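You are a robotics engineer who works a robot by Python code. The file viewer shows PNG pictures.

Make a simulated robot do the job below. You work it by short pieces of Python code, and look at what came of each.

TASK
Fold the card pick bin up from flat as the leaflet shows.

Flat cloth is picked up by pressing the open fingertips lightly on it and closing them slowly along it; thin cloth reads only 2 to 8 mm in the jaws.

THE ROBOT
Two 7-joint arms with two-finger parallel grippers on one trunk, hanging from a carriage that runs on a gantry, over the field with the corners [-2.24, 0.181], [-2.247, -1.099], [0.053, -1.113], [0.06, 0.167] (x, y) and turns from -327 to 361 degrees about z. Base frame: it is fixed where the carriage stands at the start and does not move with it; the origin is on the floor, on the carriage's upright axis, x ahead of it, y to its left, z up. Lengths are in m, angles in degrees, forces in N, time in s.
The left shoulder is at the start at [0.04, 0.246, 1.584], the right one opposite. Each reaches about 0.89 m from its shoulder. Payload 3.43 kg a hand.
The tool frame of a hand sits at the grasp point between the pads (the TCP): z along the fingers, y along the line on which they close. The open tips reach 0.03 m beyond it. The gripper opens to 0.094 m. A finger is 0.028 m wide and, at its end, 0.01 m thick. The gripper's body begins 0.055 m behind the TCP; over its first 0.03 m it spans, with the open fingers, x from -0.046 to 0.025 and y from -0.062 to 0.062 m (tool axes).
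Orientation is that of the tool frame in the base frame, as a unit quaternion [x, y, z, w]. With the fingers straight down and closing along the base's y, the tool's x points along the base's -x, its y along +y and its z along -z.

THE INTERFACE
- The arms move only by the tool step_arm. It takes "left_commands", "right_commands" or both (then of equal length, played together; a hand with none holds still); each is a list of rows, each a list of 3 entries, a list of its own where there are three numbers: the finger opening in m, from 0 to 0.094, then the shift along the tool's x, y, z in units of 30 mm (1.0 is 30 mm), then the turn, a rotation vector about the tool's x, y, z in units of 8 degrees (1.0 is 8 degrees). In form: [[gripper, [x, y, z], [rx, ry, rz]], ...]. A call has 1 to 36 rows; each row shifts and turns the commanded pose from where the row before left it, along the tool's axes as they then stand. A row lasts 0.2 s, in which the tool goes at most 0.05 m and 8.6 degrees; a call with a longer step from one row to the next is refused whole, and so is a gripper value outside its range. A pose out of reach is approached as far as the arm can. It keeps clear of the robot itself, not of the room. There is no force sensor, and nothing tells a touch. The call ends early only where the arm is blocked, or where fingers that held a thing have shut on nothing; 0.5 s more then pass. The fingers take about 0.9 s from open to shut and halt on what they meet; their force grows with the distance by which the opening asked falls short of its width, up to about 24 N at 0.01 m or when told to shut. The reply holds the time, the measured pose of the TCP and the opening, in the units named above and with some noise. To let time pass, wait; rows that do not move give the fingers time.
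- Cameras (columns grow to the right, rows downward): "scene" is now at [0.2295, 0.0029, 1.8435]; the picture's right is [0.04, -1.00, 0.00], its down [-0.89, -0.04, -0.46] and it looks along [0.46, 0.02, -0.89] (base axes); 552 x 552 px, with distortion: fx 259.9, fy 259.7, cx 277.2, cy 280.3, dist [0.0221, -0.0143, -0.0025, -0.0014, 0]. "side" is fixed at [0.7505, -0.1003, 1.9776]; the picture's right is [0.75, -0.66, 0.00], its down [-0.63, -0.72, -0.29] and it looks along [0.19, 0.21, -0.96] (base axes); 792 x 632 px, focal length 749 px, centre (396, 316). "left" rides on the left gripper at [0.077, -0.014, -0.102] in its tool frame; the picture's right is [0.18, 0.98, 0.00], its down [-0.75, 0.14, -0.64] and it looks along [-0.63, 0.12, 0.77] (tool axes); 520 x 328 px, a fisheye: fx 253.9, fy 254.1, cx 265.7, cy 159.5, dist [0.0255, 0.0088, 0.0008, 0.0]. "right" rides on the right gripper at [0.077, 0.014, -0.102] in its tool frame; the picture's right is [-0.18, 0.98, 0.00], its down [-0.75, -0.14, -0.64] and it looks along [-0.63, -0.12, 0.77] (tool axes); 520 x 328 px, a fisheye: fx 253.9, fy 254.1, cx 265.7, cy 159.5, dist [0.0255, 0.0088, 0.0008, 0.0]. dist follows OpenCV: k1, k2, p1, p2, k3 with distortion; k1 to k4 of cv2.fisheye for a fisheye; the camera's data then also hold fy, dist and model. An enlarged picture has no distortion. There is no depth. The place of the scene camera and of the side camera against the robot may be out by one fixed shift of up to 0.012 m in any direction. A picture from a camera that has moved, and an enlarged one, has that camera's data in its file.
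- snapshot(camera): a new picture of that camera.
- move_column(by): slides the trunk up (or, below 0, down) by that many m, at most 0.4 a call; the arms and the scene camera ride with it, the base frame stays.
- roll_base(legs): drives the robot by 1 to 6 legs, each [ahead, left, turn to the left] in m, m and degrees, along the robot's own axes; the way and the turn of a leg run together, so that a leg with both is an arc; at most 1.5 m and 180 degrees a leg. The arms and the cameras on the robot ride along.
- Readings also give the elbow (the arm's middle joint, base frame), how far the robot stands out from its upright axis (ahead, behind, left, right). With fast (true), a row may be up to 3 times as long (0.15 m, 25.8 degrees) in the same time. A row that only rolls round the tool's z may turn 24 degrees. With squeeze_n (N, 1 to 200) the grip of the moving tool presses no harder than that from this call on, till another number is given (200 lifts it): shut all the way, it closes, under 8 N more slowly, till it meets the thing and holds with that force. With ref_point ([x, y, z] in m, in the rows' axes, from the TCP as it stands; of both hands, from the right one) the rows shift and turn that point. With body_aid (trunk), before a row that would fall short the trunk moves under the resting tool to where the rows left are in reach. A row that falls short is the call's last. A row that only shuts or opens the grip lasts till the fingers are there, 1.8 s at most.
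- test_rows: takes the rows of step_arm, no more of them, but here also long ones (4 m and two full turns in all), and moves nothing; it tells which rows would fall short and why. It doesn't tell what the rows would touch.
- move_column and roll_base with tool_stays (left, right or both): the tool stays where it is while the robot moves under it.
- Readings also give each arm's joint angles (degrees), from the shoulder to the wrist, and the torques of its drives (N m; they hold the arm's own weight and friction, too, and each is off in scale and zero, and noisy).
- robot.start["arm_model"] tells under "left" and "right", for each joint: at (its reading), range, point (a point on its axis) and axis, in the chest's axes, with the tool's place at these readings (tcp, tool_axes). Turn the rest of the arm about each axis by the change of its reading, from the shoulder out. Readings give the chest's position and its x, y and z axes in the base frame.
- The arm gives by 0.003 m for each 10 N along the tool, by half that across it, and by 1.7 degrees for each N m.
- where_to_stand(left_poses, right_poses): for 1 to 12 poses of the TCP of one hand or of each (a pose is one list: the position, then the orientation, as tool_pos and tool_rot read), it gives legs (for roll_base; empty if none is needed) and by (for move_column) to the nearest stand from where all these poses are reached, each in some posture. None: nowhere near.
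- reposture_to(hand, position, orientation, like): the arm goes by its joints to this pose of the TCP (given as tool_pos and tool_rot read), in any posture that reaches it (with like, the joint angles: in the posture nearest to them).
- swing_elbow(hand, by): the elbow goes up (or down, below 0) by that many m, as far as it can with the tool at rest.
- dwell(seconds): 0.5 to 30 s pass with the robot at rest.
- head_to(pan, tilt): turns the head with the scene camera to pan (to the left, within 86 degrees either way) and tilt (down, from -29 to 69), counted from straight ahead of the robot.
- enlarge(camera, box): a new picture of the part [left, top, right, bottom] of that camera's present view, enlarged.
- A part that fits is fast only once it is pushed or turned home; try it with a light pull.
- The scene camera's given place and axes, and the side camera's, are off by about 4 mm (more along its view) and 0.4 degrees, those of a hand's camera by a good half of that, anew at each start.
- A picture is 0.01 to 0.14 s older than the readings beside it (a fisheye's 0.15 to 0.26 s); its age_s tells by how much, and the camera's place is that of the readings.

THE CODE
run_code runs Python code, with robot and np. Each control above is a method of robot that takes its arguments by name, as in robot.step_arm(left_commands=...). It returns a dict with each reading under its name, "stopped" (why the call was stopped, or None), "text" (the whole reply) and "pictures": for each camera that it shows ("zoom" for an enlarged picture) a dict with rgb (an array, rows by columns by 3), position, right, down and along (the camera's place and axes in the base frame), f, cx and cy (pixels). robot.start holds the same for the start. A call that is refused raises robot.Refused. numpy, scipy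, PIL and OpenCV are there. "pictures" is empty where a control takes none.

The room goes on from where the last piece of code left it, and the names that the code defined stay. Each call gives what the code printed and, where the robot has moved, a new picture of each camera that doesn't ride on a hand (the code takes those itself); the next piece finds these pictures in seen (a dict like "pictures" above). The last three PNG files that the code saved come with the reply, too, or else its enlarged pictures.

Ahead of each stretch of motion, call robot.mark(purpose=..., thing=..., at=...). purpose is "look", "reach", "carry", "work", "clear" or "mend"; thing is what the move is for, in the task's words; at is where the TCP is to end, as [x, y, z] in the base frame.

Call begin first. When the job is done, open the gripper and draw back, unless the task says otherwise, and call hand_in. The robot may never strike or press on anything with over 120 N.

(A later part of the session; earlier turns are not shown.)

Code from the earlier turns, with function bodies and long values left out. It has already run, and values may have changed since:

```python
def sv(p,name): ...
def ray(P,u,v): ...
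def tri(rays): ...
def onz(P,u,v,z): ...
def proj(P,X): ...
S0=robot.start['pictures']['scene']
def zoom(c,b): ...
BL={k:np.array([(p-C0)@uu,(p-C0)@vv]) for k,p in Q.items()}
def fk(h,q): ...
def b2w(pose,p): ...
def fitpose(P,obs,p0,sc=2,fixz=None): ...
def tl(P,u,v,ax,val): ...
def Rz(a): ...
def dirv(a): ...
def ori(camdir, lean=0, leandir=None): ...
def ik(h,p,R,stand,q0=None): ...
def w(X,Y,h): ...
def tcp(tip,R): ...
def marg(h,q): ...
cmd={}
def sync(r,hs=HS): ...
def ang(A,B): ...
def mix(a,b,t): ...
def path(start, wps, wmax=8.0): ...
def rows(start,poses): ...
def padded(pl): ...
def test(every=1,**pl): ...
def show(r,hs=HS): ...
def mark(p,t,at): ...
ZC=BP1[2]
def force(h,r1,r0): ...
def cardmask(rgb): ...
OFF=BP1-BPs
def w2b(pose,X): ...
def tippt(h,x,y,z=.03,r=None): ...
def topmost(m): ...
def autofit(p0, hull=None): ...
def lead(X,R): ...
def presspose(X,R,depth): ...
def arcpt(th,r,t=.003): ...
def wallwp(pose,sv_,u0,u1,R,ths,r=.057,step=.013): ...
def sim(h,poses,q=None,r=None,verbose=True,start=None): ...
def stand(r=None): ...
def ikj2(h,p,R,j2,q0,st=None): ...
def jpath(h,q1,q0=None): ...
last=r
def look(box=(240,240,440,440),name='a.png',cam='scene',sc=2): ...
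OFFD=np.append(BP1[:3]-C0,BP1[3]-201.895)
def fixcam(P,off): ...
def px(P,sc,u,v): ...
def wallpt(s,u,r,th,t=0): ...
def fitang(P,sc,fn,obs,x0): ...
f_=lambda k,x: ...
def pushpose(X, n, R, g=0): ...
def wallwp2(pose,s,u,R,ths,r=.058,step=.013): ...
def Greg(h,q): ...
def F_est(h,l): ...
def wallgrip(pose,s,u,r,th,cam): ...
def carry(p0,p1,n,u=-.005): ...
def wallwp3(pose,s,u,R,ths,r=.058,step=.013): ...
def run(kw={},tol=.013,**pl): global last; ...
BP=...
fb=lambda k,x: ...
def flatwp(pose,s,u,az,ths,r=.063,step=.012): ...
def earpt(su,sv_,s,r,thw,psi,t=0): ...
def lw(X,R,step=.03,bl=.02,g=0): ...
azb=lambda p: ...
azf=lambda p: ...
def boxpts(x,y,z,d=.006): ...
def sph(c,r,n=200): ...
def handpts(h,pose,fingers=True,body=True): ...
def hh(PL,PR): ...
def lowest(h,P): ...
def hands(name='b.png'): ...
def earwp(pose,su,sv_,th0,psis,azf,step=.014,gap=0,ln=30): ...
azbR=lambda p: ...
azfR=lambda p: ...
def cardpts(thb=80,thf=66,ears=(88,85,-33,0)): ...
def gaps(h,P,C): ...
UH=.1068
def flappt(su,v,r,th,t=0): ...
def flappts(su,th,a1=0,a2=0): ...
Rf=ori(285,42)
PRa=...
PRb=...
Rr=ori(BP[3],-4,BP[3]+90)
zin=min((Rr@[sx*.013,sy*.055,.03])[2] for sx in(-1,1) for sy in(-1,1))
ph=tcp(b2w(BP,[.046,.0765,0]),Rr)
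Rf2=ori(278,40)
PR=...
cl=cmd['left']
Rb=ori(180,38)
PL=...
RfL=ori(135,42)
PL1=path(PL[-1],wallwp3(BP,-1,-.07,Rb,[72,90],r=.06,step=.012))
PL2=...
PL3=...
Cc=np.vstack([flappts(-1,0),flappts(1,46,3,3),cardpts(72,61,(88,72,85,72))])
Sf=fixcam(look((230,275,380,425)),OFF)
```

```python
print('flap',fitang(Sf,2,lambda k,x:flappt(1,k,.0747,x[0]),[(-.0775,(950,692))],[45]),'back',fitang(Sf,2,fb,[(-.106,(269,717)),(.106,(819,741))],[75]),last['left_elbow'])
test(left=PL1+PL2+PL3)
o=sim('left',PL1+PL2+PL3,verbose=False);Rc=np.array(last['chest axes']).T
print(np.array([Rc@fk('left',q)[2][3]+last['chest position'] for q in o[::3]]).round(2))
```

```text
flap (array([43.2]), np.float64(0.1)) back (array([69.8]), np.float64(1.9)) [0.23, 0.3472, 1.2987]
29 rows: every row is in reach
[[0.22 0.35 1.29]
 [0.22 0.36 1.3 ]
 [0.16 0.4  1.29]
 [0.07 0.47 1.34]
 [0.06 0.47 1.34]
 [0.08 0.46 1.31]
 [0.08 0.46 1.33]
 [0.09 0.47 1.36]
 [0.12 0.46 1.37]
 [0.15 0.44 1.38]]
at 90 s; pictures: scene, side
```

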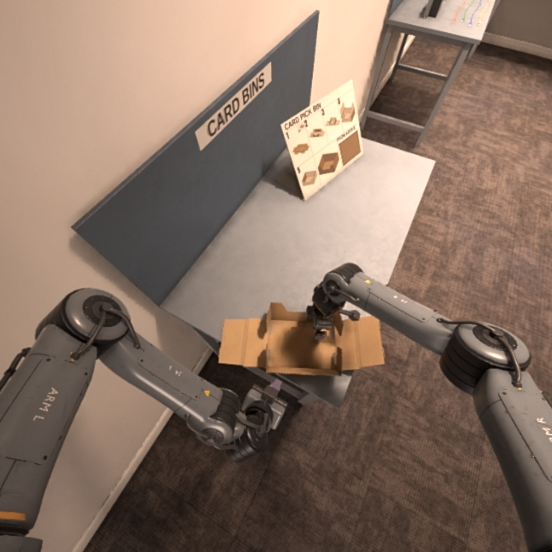

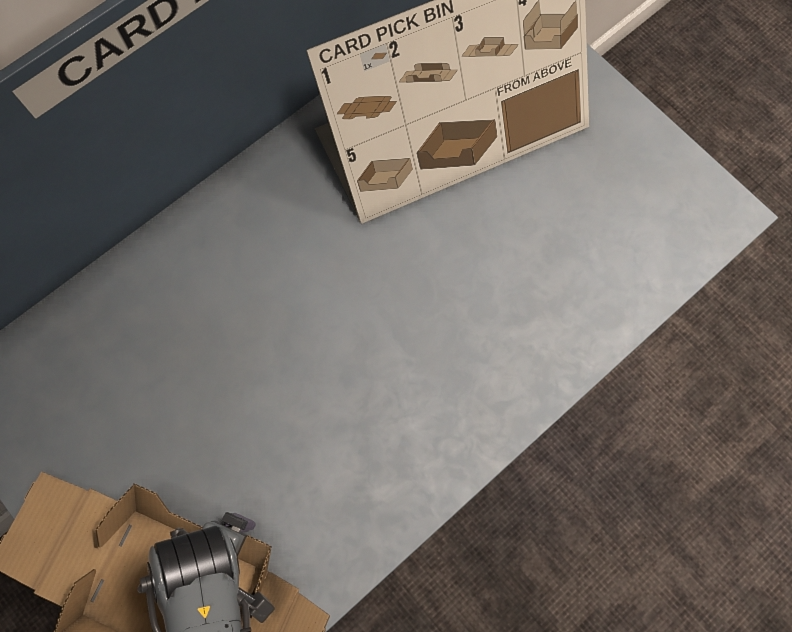

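```python
Zw=look((100,390,220,510),'a.png',sc=1)
S=seen['scene']
for u,v in[(140,468),(180,410),(100,520),(128,468)]: print(onz(S,u,v,0))
print(onz(S0,190,420,0),onz(S0,172,530,0))
for y in(.56,.6,.64,.68): print(y,proj(Zw,np.array([[.0,y,0],[.15,y,0]])).round(0).tolist())
```

```text
[-0.3041  0.5409  0.    ]
[0.0163 0.527  0.    ]
[-0.5646  0.5696  0.    ]
[-0.3341  0.5969  0.    ]
[0.1791 0.5429 0.    ] [-0.3399  0.5371  0.    ]
0.56 [[338.0, 91.0], [410.0, -21.0]]
0.6 [[313.0, 74.0], [385.0, -36.0]]
0.64 [[289.0, 58.0], [361.0, -51.0]]
0.68 [[264.0, 42.0], [337.0, -66.0]]
at 90 s; pictures: a.png
```

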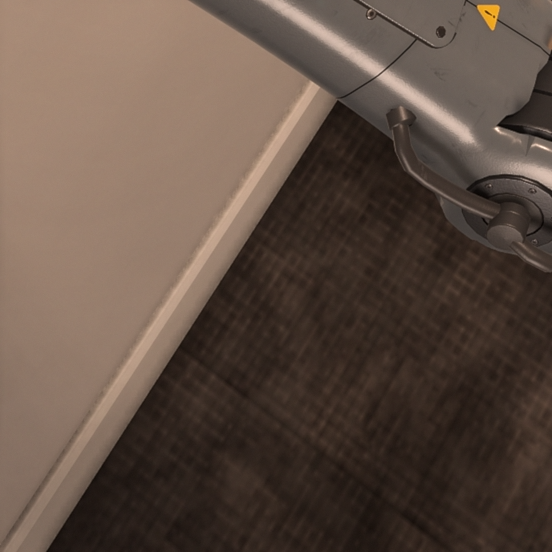

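```python
mark('work','back wall of the card pick bin',PL1[-1][0])
r=run(left=PL1)
mark('reach','left side wall of the card pick bin',PL2[-1][0])
r=run(left=PL2);print(r['left_elbow'])
Sa=fixcam(look((230,275,380,425),'b.png'),OFF)
assert r['left_elbow'][1]<.475
mark('work','left side wall of the card pick bin',PL3[-1][0])
r=run(left=PL3);print(r['left_elbow'])
Sf=fixcam(look((230,275,380,425)),OFF);Df=fixcam(look((0,470,200,632),'c.png','side',1),OFFD)
```

```text
t 90.9 stopped None chest [0.0522, -0.0835, 1.4308]
left [0.3463, 0.0745, 0.9264] err mm [-1.   1.9 -1. ] deg 0.29 grip 0.0001 
   q [70.1, 17.5, -134.9, 112.7, -5.5, -64.8, 119.5] tau [15.41, 0.05, 6.05, 4.12, 0.76, -0.31, -0.08]
   F(uvh) {'left': array([-0.3,  1.4, -0. ]), 'right': array([ -0.8,   4. , -14.1])}
t 94.0 stopped None chest [0.0522, -0.0835, 1.4309]
left [0.3065, 0.2712, 0.8377] err mm [-0.1  1.9 -1.8] deg 0.37 grip 0.0001 
   q [54.4, 50.7, -119.8, 87.5, 1.4, 8.4, 48.2] tau [13.89, 5.65, 5.46, 2.63, 1.06, 0.46, -0.07]
   F(uvh) {'left': array([-2.3, -0.6,  3.6]), 'right': array([ -0.8,   4.3, -14.5])}
[0.0396, 0.4575, 1.2834]
t 96.9 stopped None chest [0.0526, -0.0837, 1.4307]
left [0.3859, 0.1473, 0.9551] err mm [-1.3  1.6 -1.6] deg 0.2 grip 0.0001 
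   q [68.1, 42.5, -115.3, 103.6, -15.9, -3.6, 56.3] tau [15.51, -0.51, 8.15, 5.35, 1.61, 1.01, -0.11]
   F(uvh) {'left': array([ 3.2, -0.9,  1. ]), 'right': array([ -1.7,   4.7, -14.5])}
[0.1087, 0.4501, 1.3196]
at 97 s; pictures: scene, side, b.png, a.png, c.png
```

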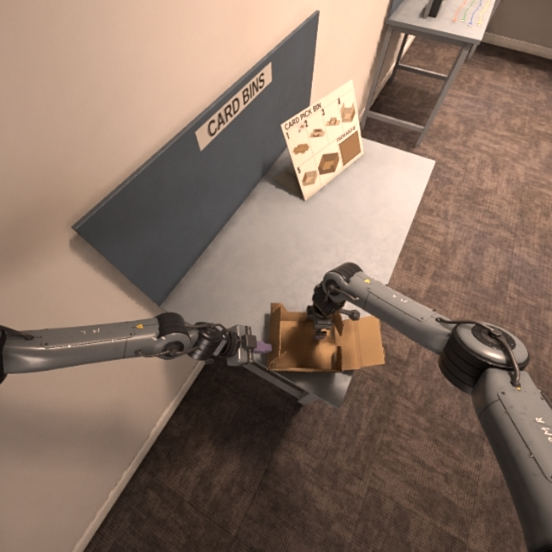

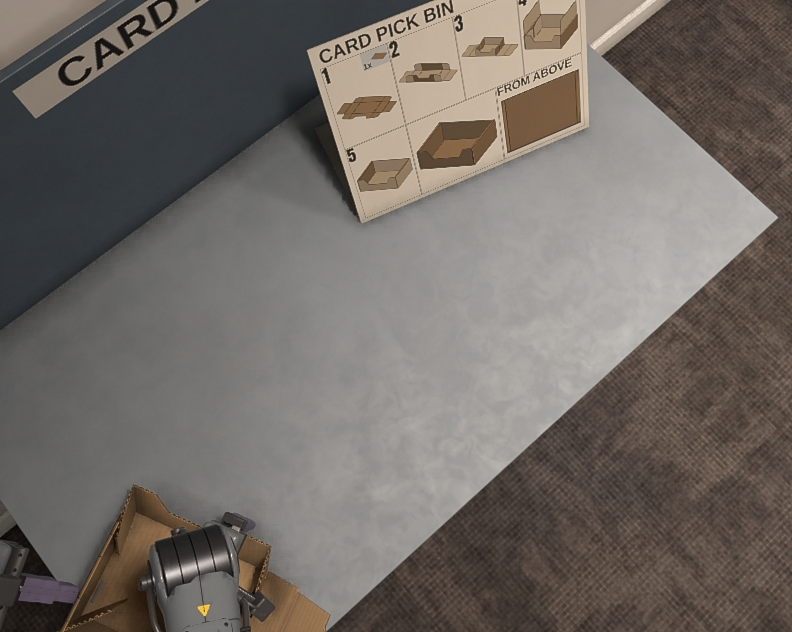

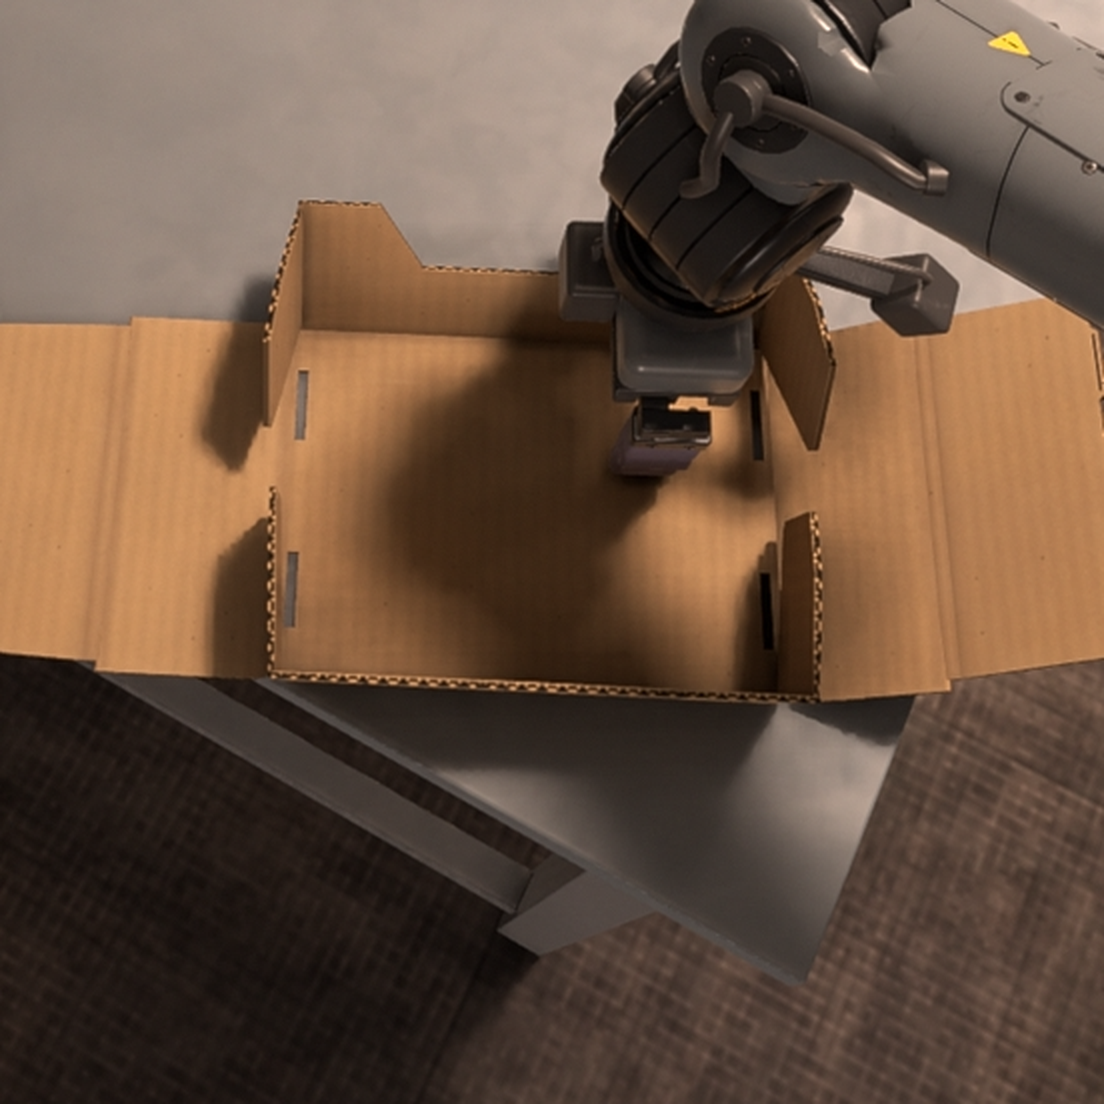

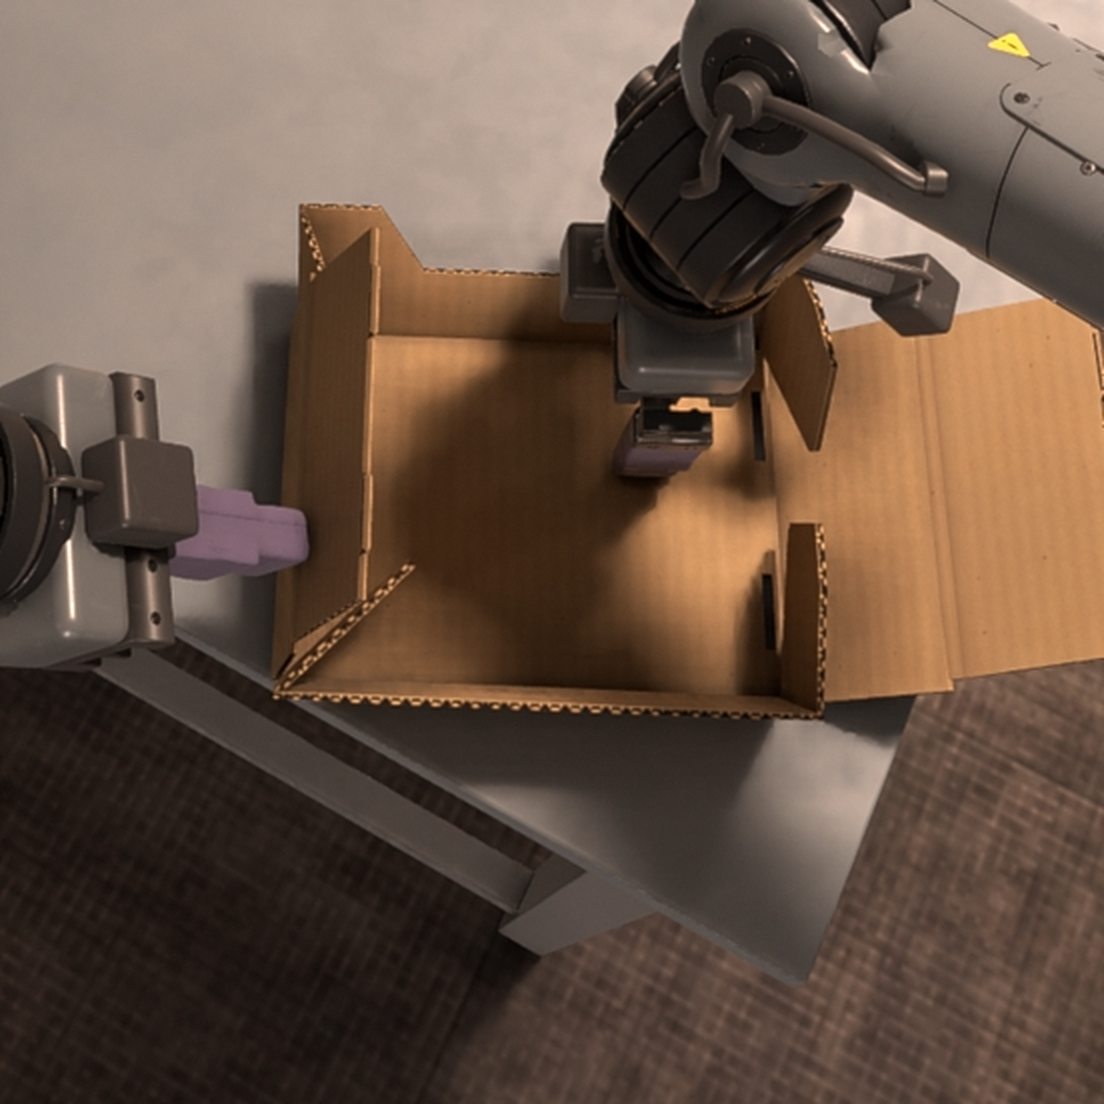

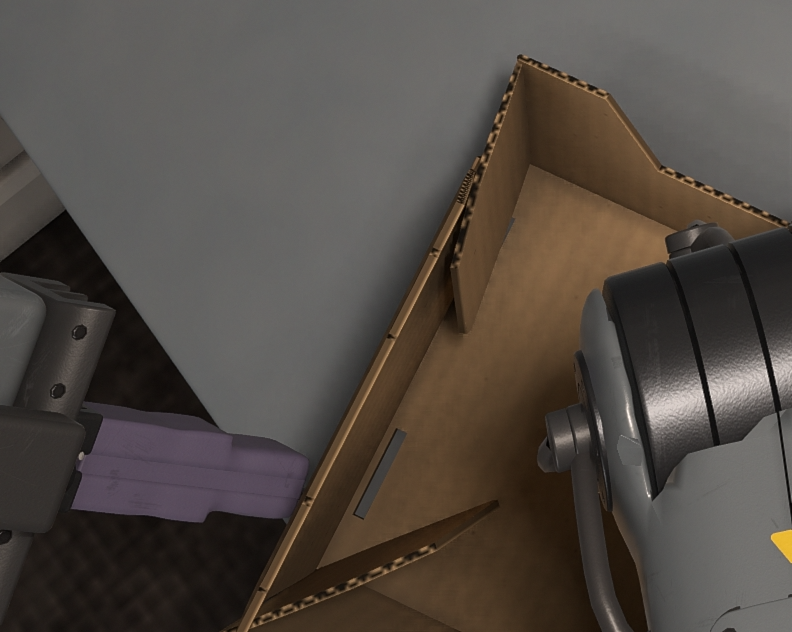

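```python
BPn,e_=fitpose(Sa,{'slotFL':(292,590),'slotFR':(301,405),'slotNL':(767,611),'slotNR':(757,426),'far_out_R':(132,317),'far_out_L':(95,669)},BP,fixz=ZC-.001);print(BPn,e_,BP)
print('back before',fitang(Sa,2,fb,[(-.106,(270,676)),(.106,(817,699))],[75]),'now',fitang(Sf,2,fb,[(-.106,(276,696)),(.106,(823,716))],[75]))
print('shift',w2b(BP,onz(Sf,*px(Sf,2,770,611),ZC))-w2b(BP,onz(Sa,*px(Sa,2,767,611),ZC)),w2b(BP,onz(Sf,*px(Sf,2,759,426),ZC))-w2b(BP,onz(Sa,*px(Sa,2,757,426),ZC)))
for y in(.047,-.047): print([w2b(BP,tippt('right',0,y,z)) for z in(.03,-.02)])
print('L lead',w2b(BP,tippt('left',-.0135,0)))
HRz=look((130,0,520,200),'b.png','right',2);HLz=look((100,0,440,220),'c.png','left',2)
for k in('slotNL','slotNR'): print(k,(proj(HRz,b2w(BP,BL[k]))[0]+.5)*2-.5)
```

```text
[  0.4767   0.05     0.8523 295.4713] 0.8141500453868673 [  0.4769   0.0496   0.8533 295.2696]
back before (array([81.6]), np.float64(2.6)) now (array([76.6]), np.float64(4.1))
shift [0.0009 0.0004 0.    ] [0.0005 0.0005 0.    ]
[array([ 0.0477,  0.0288, -0.0005]), array([0.0478, 0.0267, 0.0494])]
[array([0.0468, 0.1227, 0.0034]), array([0.0469, 0.1206, 0.0534])]
L lead [-0.0975 -0.0355  0.0885]
slotNL [641.6785 497.3347]
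slotNR [338.8466 556.9298]
at 97 s; pictures: b.png, c.png
```

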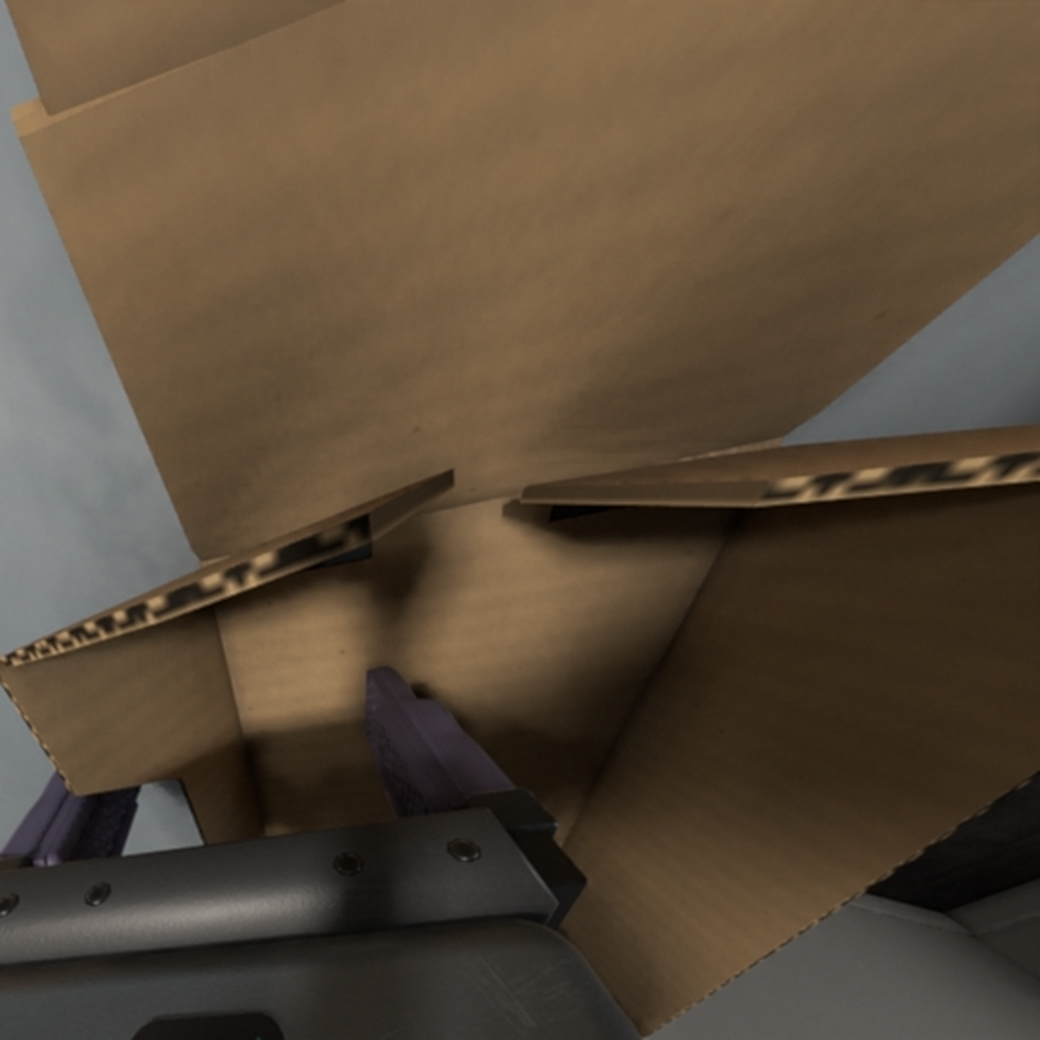

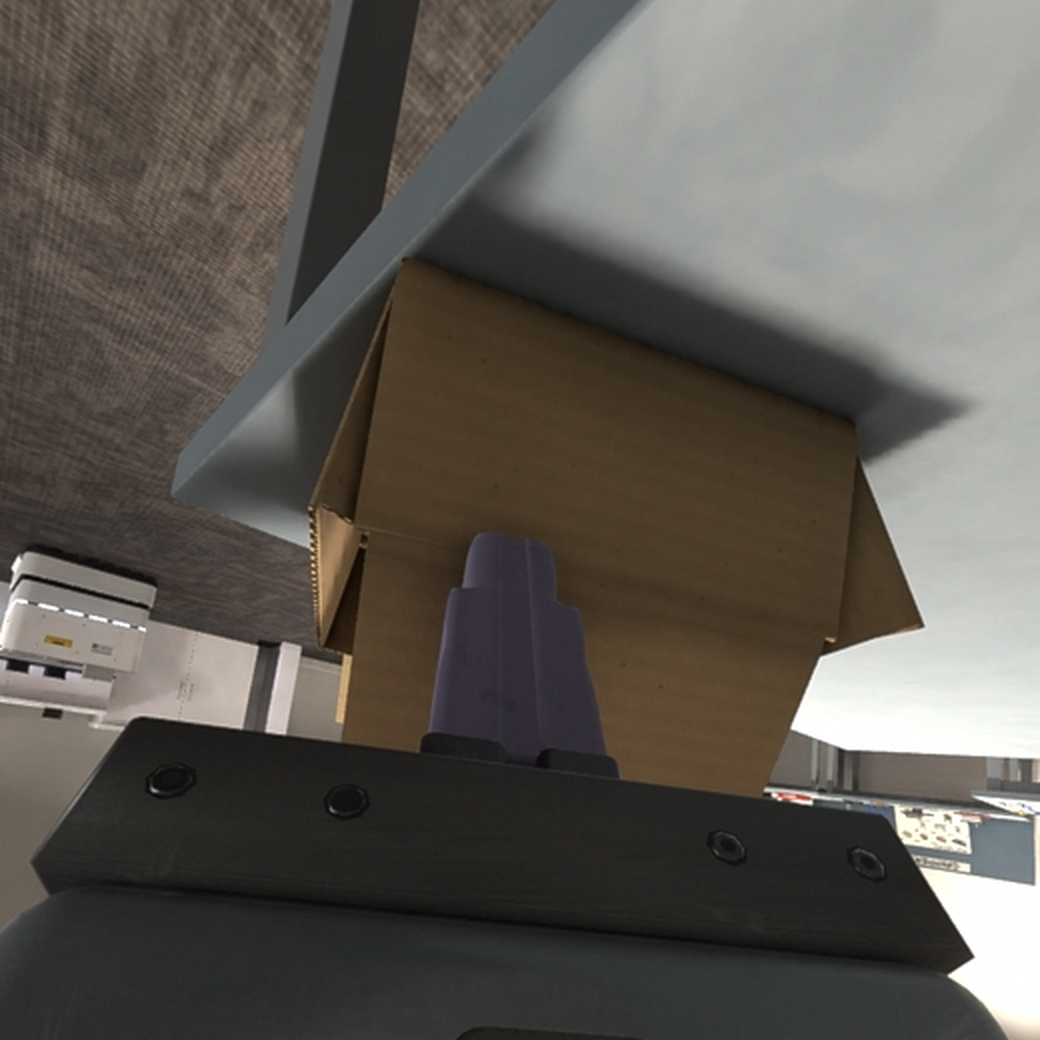

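```python
BP=np.array([.4772,.0494,ZC,295.4]);U,Vv=dirv(BP[3]),dirv(BP[3]+90)
Rp=ori(BP[3]-90,0)
def rollpose(su,upad,h,g,v=0,R=None):
    R=Rp if R is None else R;return tcp(b2w(BP,[su*(upad+g/2),v,h]),R),R,g
def onflap(h,pose,su,th):
    X=(handpts(h,pose)-BP[:3])@Rz(BP[3]);a=np.radians(th);du=su*X[:,0]-UH;dh=X[:,2]+.0012
    m_=(np.abs(X[:,1])<.074)&(dh<.153*np.sin(a))
    need=(dh[m_]/np.tan(a)+.0015-du[m_]).max();return (pose[0]+su*need*U,pose[1],pose[2])
sync(last,['left']);cl=cmd['left'];A0=rollpose(-1,.15,.121,.056)
n=12;PT=[onflap('left',mix(cl,A0,k/n),-1,np.interp(k,[0,3,n],[96,83,83])) for k in range(1,n+1)]
us=np.array([p[0]@U for p in PT]);sm=np.polyval(np.polyfit(np.arange(n+1),np.append(cl[0]@U,us),4),np.arange(1,n+1))
PT=[(p[0]+(s-u_)*U,p[1],p[2]) for p,s,u_ in zip(PT,sm,us)];print((sm-us).round(4),[round(ang(a[1],b[1]),1) for a,b in zip([cl]+PT,PT)][:2],w2b(BP,PT[-1][0]))
def rollwp(su,pts,step=.013,v=0): return [(*rollpose(su,a,b,g,v),step,.006) for a,b,g in pts]
stB=[(.124,.123,.056),(.0915,.117,.056),(.0736,.099,.056),(.067,.082,.056)]
stC=[(.0665,.063,.05),(.071,.048,.043)]
PB=path(PT[-1],rollwp(-1,stB));PCc=path(PB[-1],rollwp(-1,stC+[(.078,.025,.034),(.104,.022,0)]))
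cr=cmd['right'];m=9
PRw=[cr]*2+[(cr[0]+cr[1][:,1]*.0205*np.clip((k-1)/m,0,1),cr[1],.094-.041*np.clip(k/m,0,1)) for k in range(1,m+2)]
print(cr[1][:,1]@Vv)
hh(PT+PB+PCc,PRw);test(left=PT+PB+PCc,right=PRw)
gaps('right',[PRw[-1]],np.vstack([flappts(-1,90,a,a) for a in range(10,70,8)]))
```

```text
[-0.0011 -0.001   0.0024  0.0002 -0.0011 -0.0006  0.0001  0.0004  0.0002  0.     -0.0003  0.0001] [np.float64(7.4), np.float64(7.4)] [-0.1714 -0.      0.151 ]
-0.9975614652037661
hand gap 0.025 at row 21 of 26
26 rows: every row is in reach
right card gap [0.029]
at 97 s; pictures: scene, side
```

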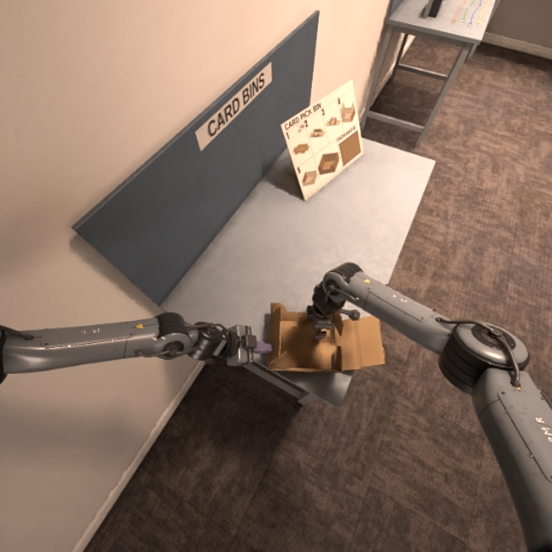

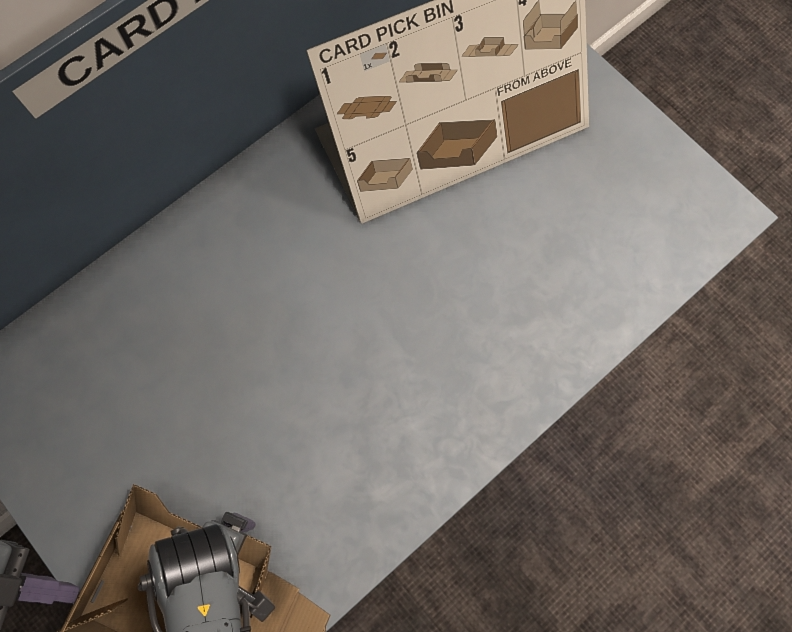

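```python
mark('work','front wall and left inner wall of the card pick bin',PT[-1][0])
r=run(left=PT,right=PRw)
for y in(1,-1): print([w2b(BP,tippt('right',0,y*r['right_gripper_width']/2,z)) for z in(.03,-.02)])
Sf=fixcam(look((230,275,380,425)),OFF);HL,HR=hands();Df=fixcam(look((30,470,270,632),'c.png','side',1),OFFD)
```

```text
t 100.4 stopped None chest [0.0549, -0.0828, 1.4308]
left [0.4047, 0.2031, 1.0052] err mm [ 1.  -1.1  0.9] deg 0.16 grip 0.0561 
   q [77.9, 25.1, -102.4, 95.5, -73.4, -12.4, 159.3] tau [19.92, 0.63, 7.9, 1.65, 0.12, 0.06, -0.16]
right [0.5499, 0.0327, 0.8848] err mm [4.6 1.7 6.2] deg 0.81 grip 0.053 
   q [58.6, 18.7, -90.4, 66.8, -64.8, -25.0, 42.6] tau [10.59, -1.4, 3.34, 2.23, -0.61, 0.56, 0.24]
   F(uvh) {'left': array([-0.4,  0.6, -1.9]), 'right': array([ -1. ,  -2.9, -15.7])}
[array([0.0464, 0.0338, 0.    ]), array([0.0464, 0.0309, 0.05  ])]
[array([0.0462, 0.0867, 0.0031]), array([0.0461, 0.0838, 0.053 ])]
at 100 s; pictures: scene, side, a.png, b.png, c.png
```

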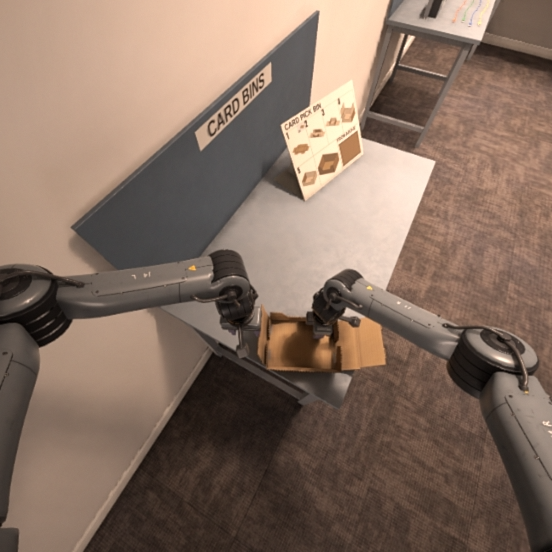

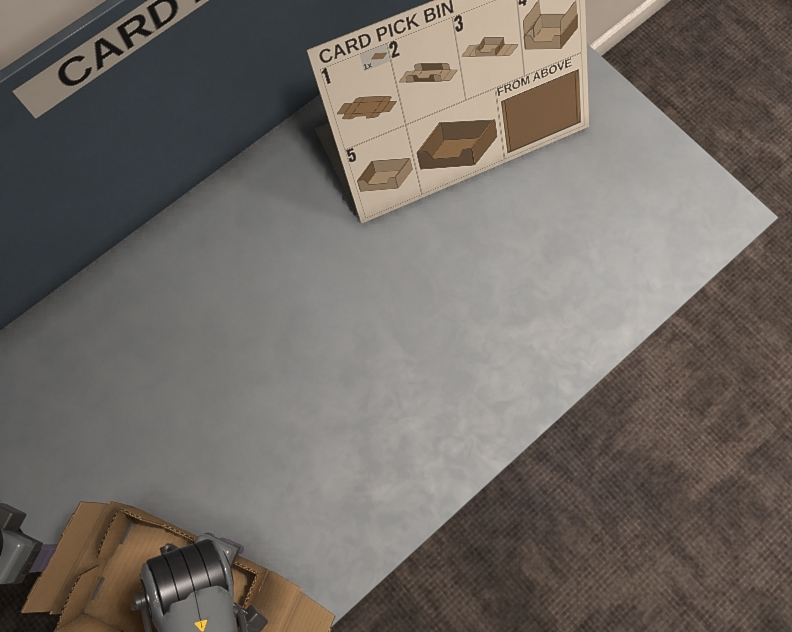

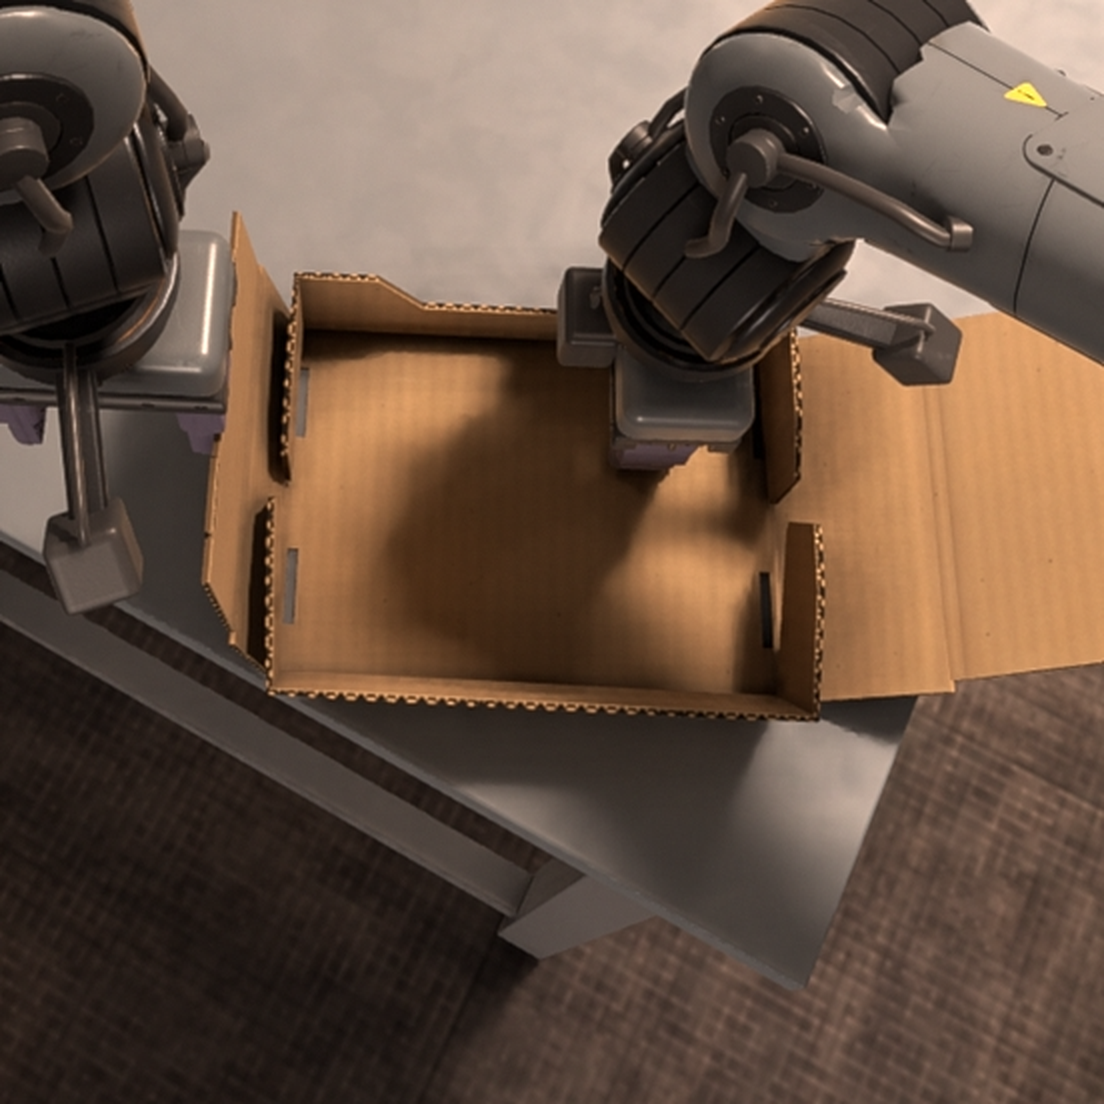

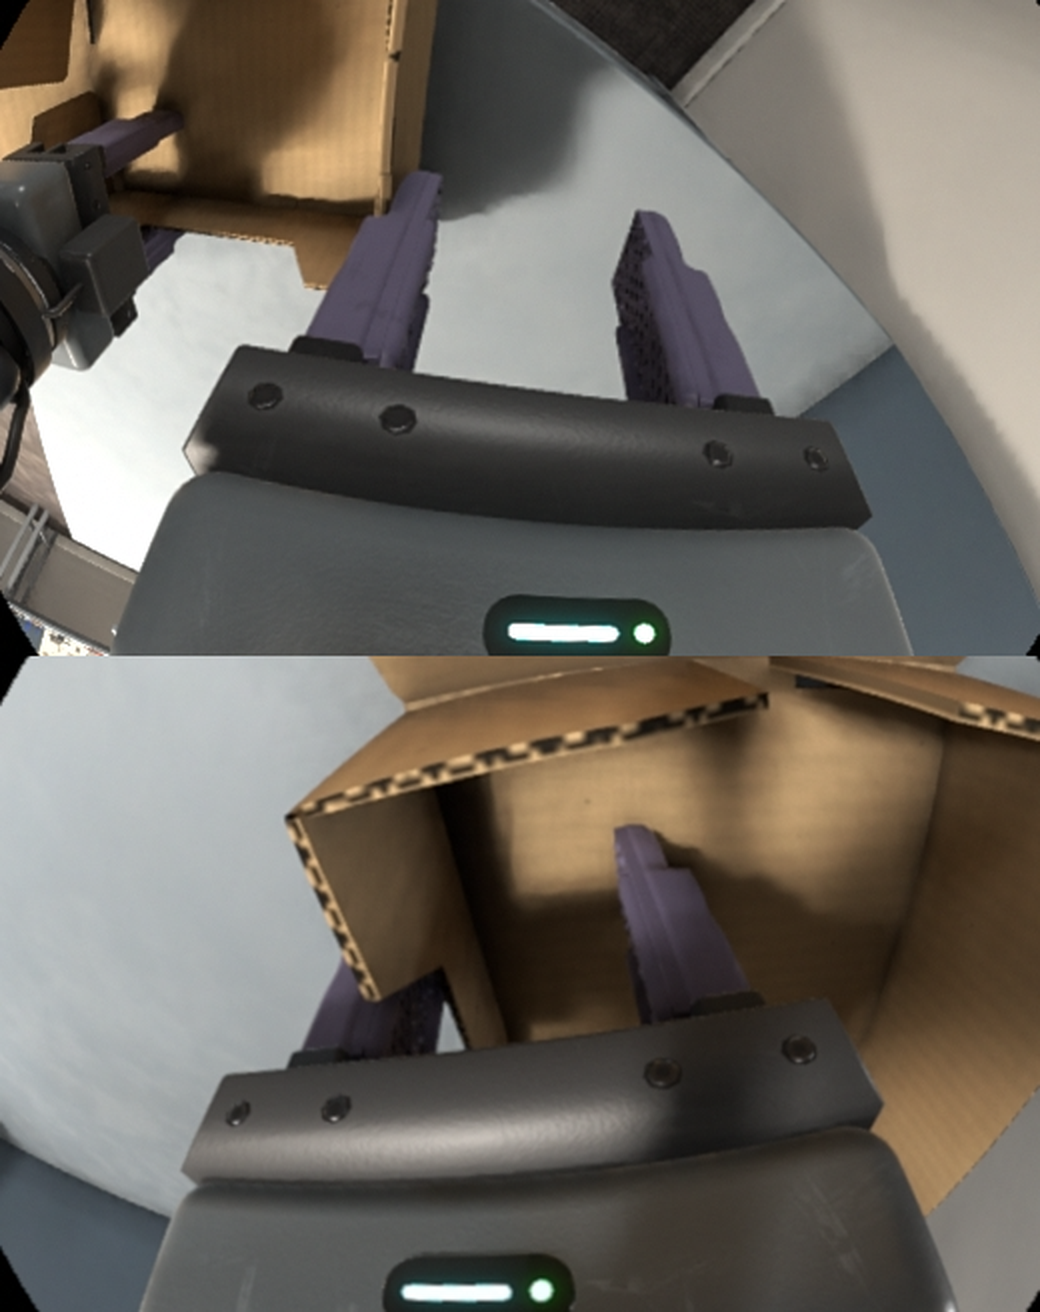

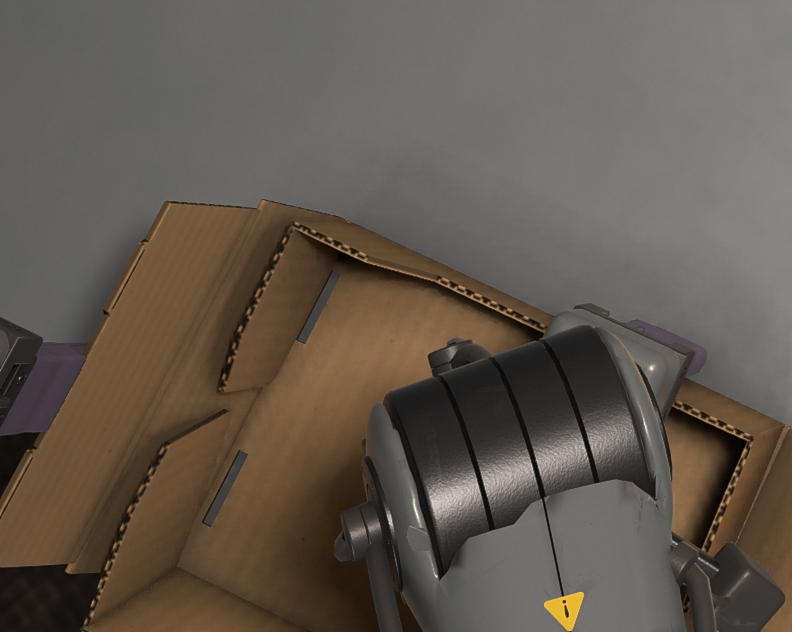

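```python
BPn,e_=fitpose(Sf,{'slotFL':(290,586),'slotFR':(302,402),'slotNL':(766,610),'near_out_L':(954,693)} if 0 else {'slotFL':(290,586),'slotFR':(302,402),'slotNL':(766,610)},BP,fixz=ZC-.001);print(BPn,e_)
BP=BPn.copy();BP[2]=ZC
print('front',fitang(Sf,2,f_,[(-.07,(380,278)),(-.106,(296,274))],[85]),'back',fitang(Sf,2,fb,[(-.106,(269,692)),(.106,(819,718))],[75]))
PB=path(cmd['left'],rollwp(-1,stB));cr=cmd['right']
test(left=PB+PCc)
mark('work','left inner wall of the card pick bin',PB[-1][0])
r=run(left=PB,right=[(cr[0]+cr[1][:,1]*.001,cr[1],.0498)])
Sf=fixcam(look((230,275,380,425)),OFF);HL,HR=hands();Df=fixcam(look((30,470,270,632),'c.png','side',1),OFFD)
```

```text
[  0.479    0.0514   0.8523 295.2802] 0.24127356173079306
front (array([92.]), np.float64(1.7)) back (array([75.7]), np.float64(2.1))
14 rows: every row is in reach
t 102.5 stopped None chest [0.055, -0.0825, 1.4308]
left [0.4392, 0.1376, 0.9673] err mm [0.8 0.3 2. ] deg 0.11 grip 0.0554 
   q [74.1, 11.8, -103.9, 82.9, -70.9, -13.3, 160.3] tau [19.89, -1.98, 8.22, 2.15, 0.72, 0.35, -0.11]
right [0.5496, 0.0325, 0.8848] err mm [5.2 1.9 6.3] deg 0.67 grip 0.0527 
   q [58.5, 18.7, -90.3, 66.9, -65.0, -25.1, 42.9] tau [10.23, -1.66, 3.27, 2.58, -0.19, 0.74, 0.27]
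   F(uvh) {'left': array([ 2. ,  0.3, -2.3]), 'right': array([ -2.4,  -2.3, -17.6])}
at 102 s; pictures: scene, side, a.png, b.png, c.png
```

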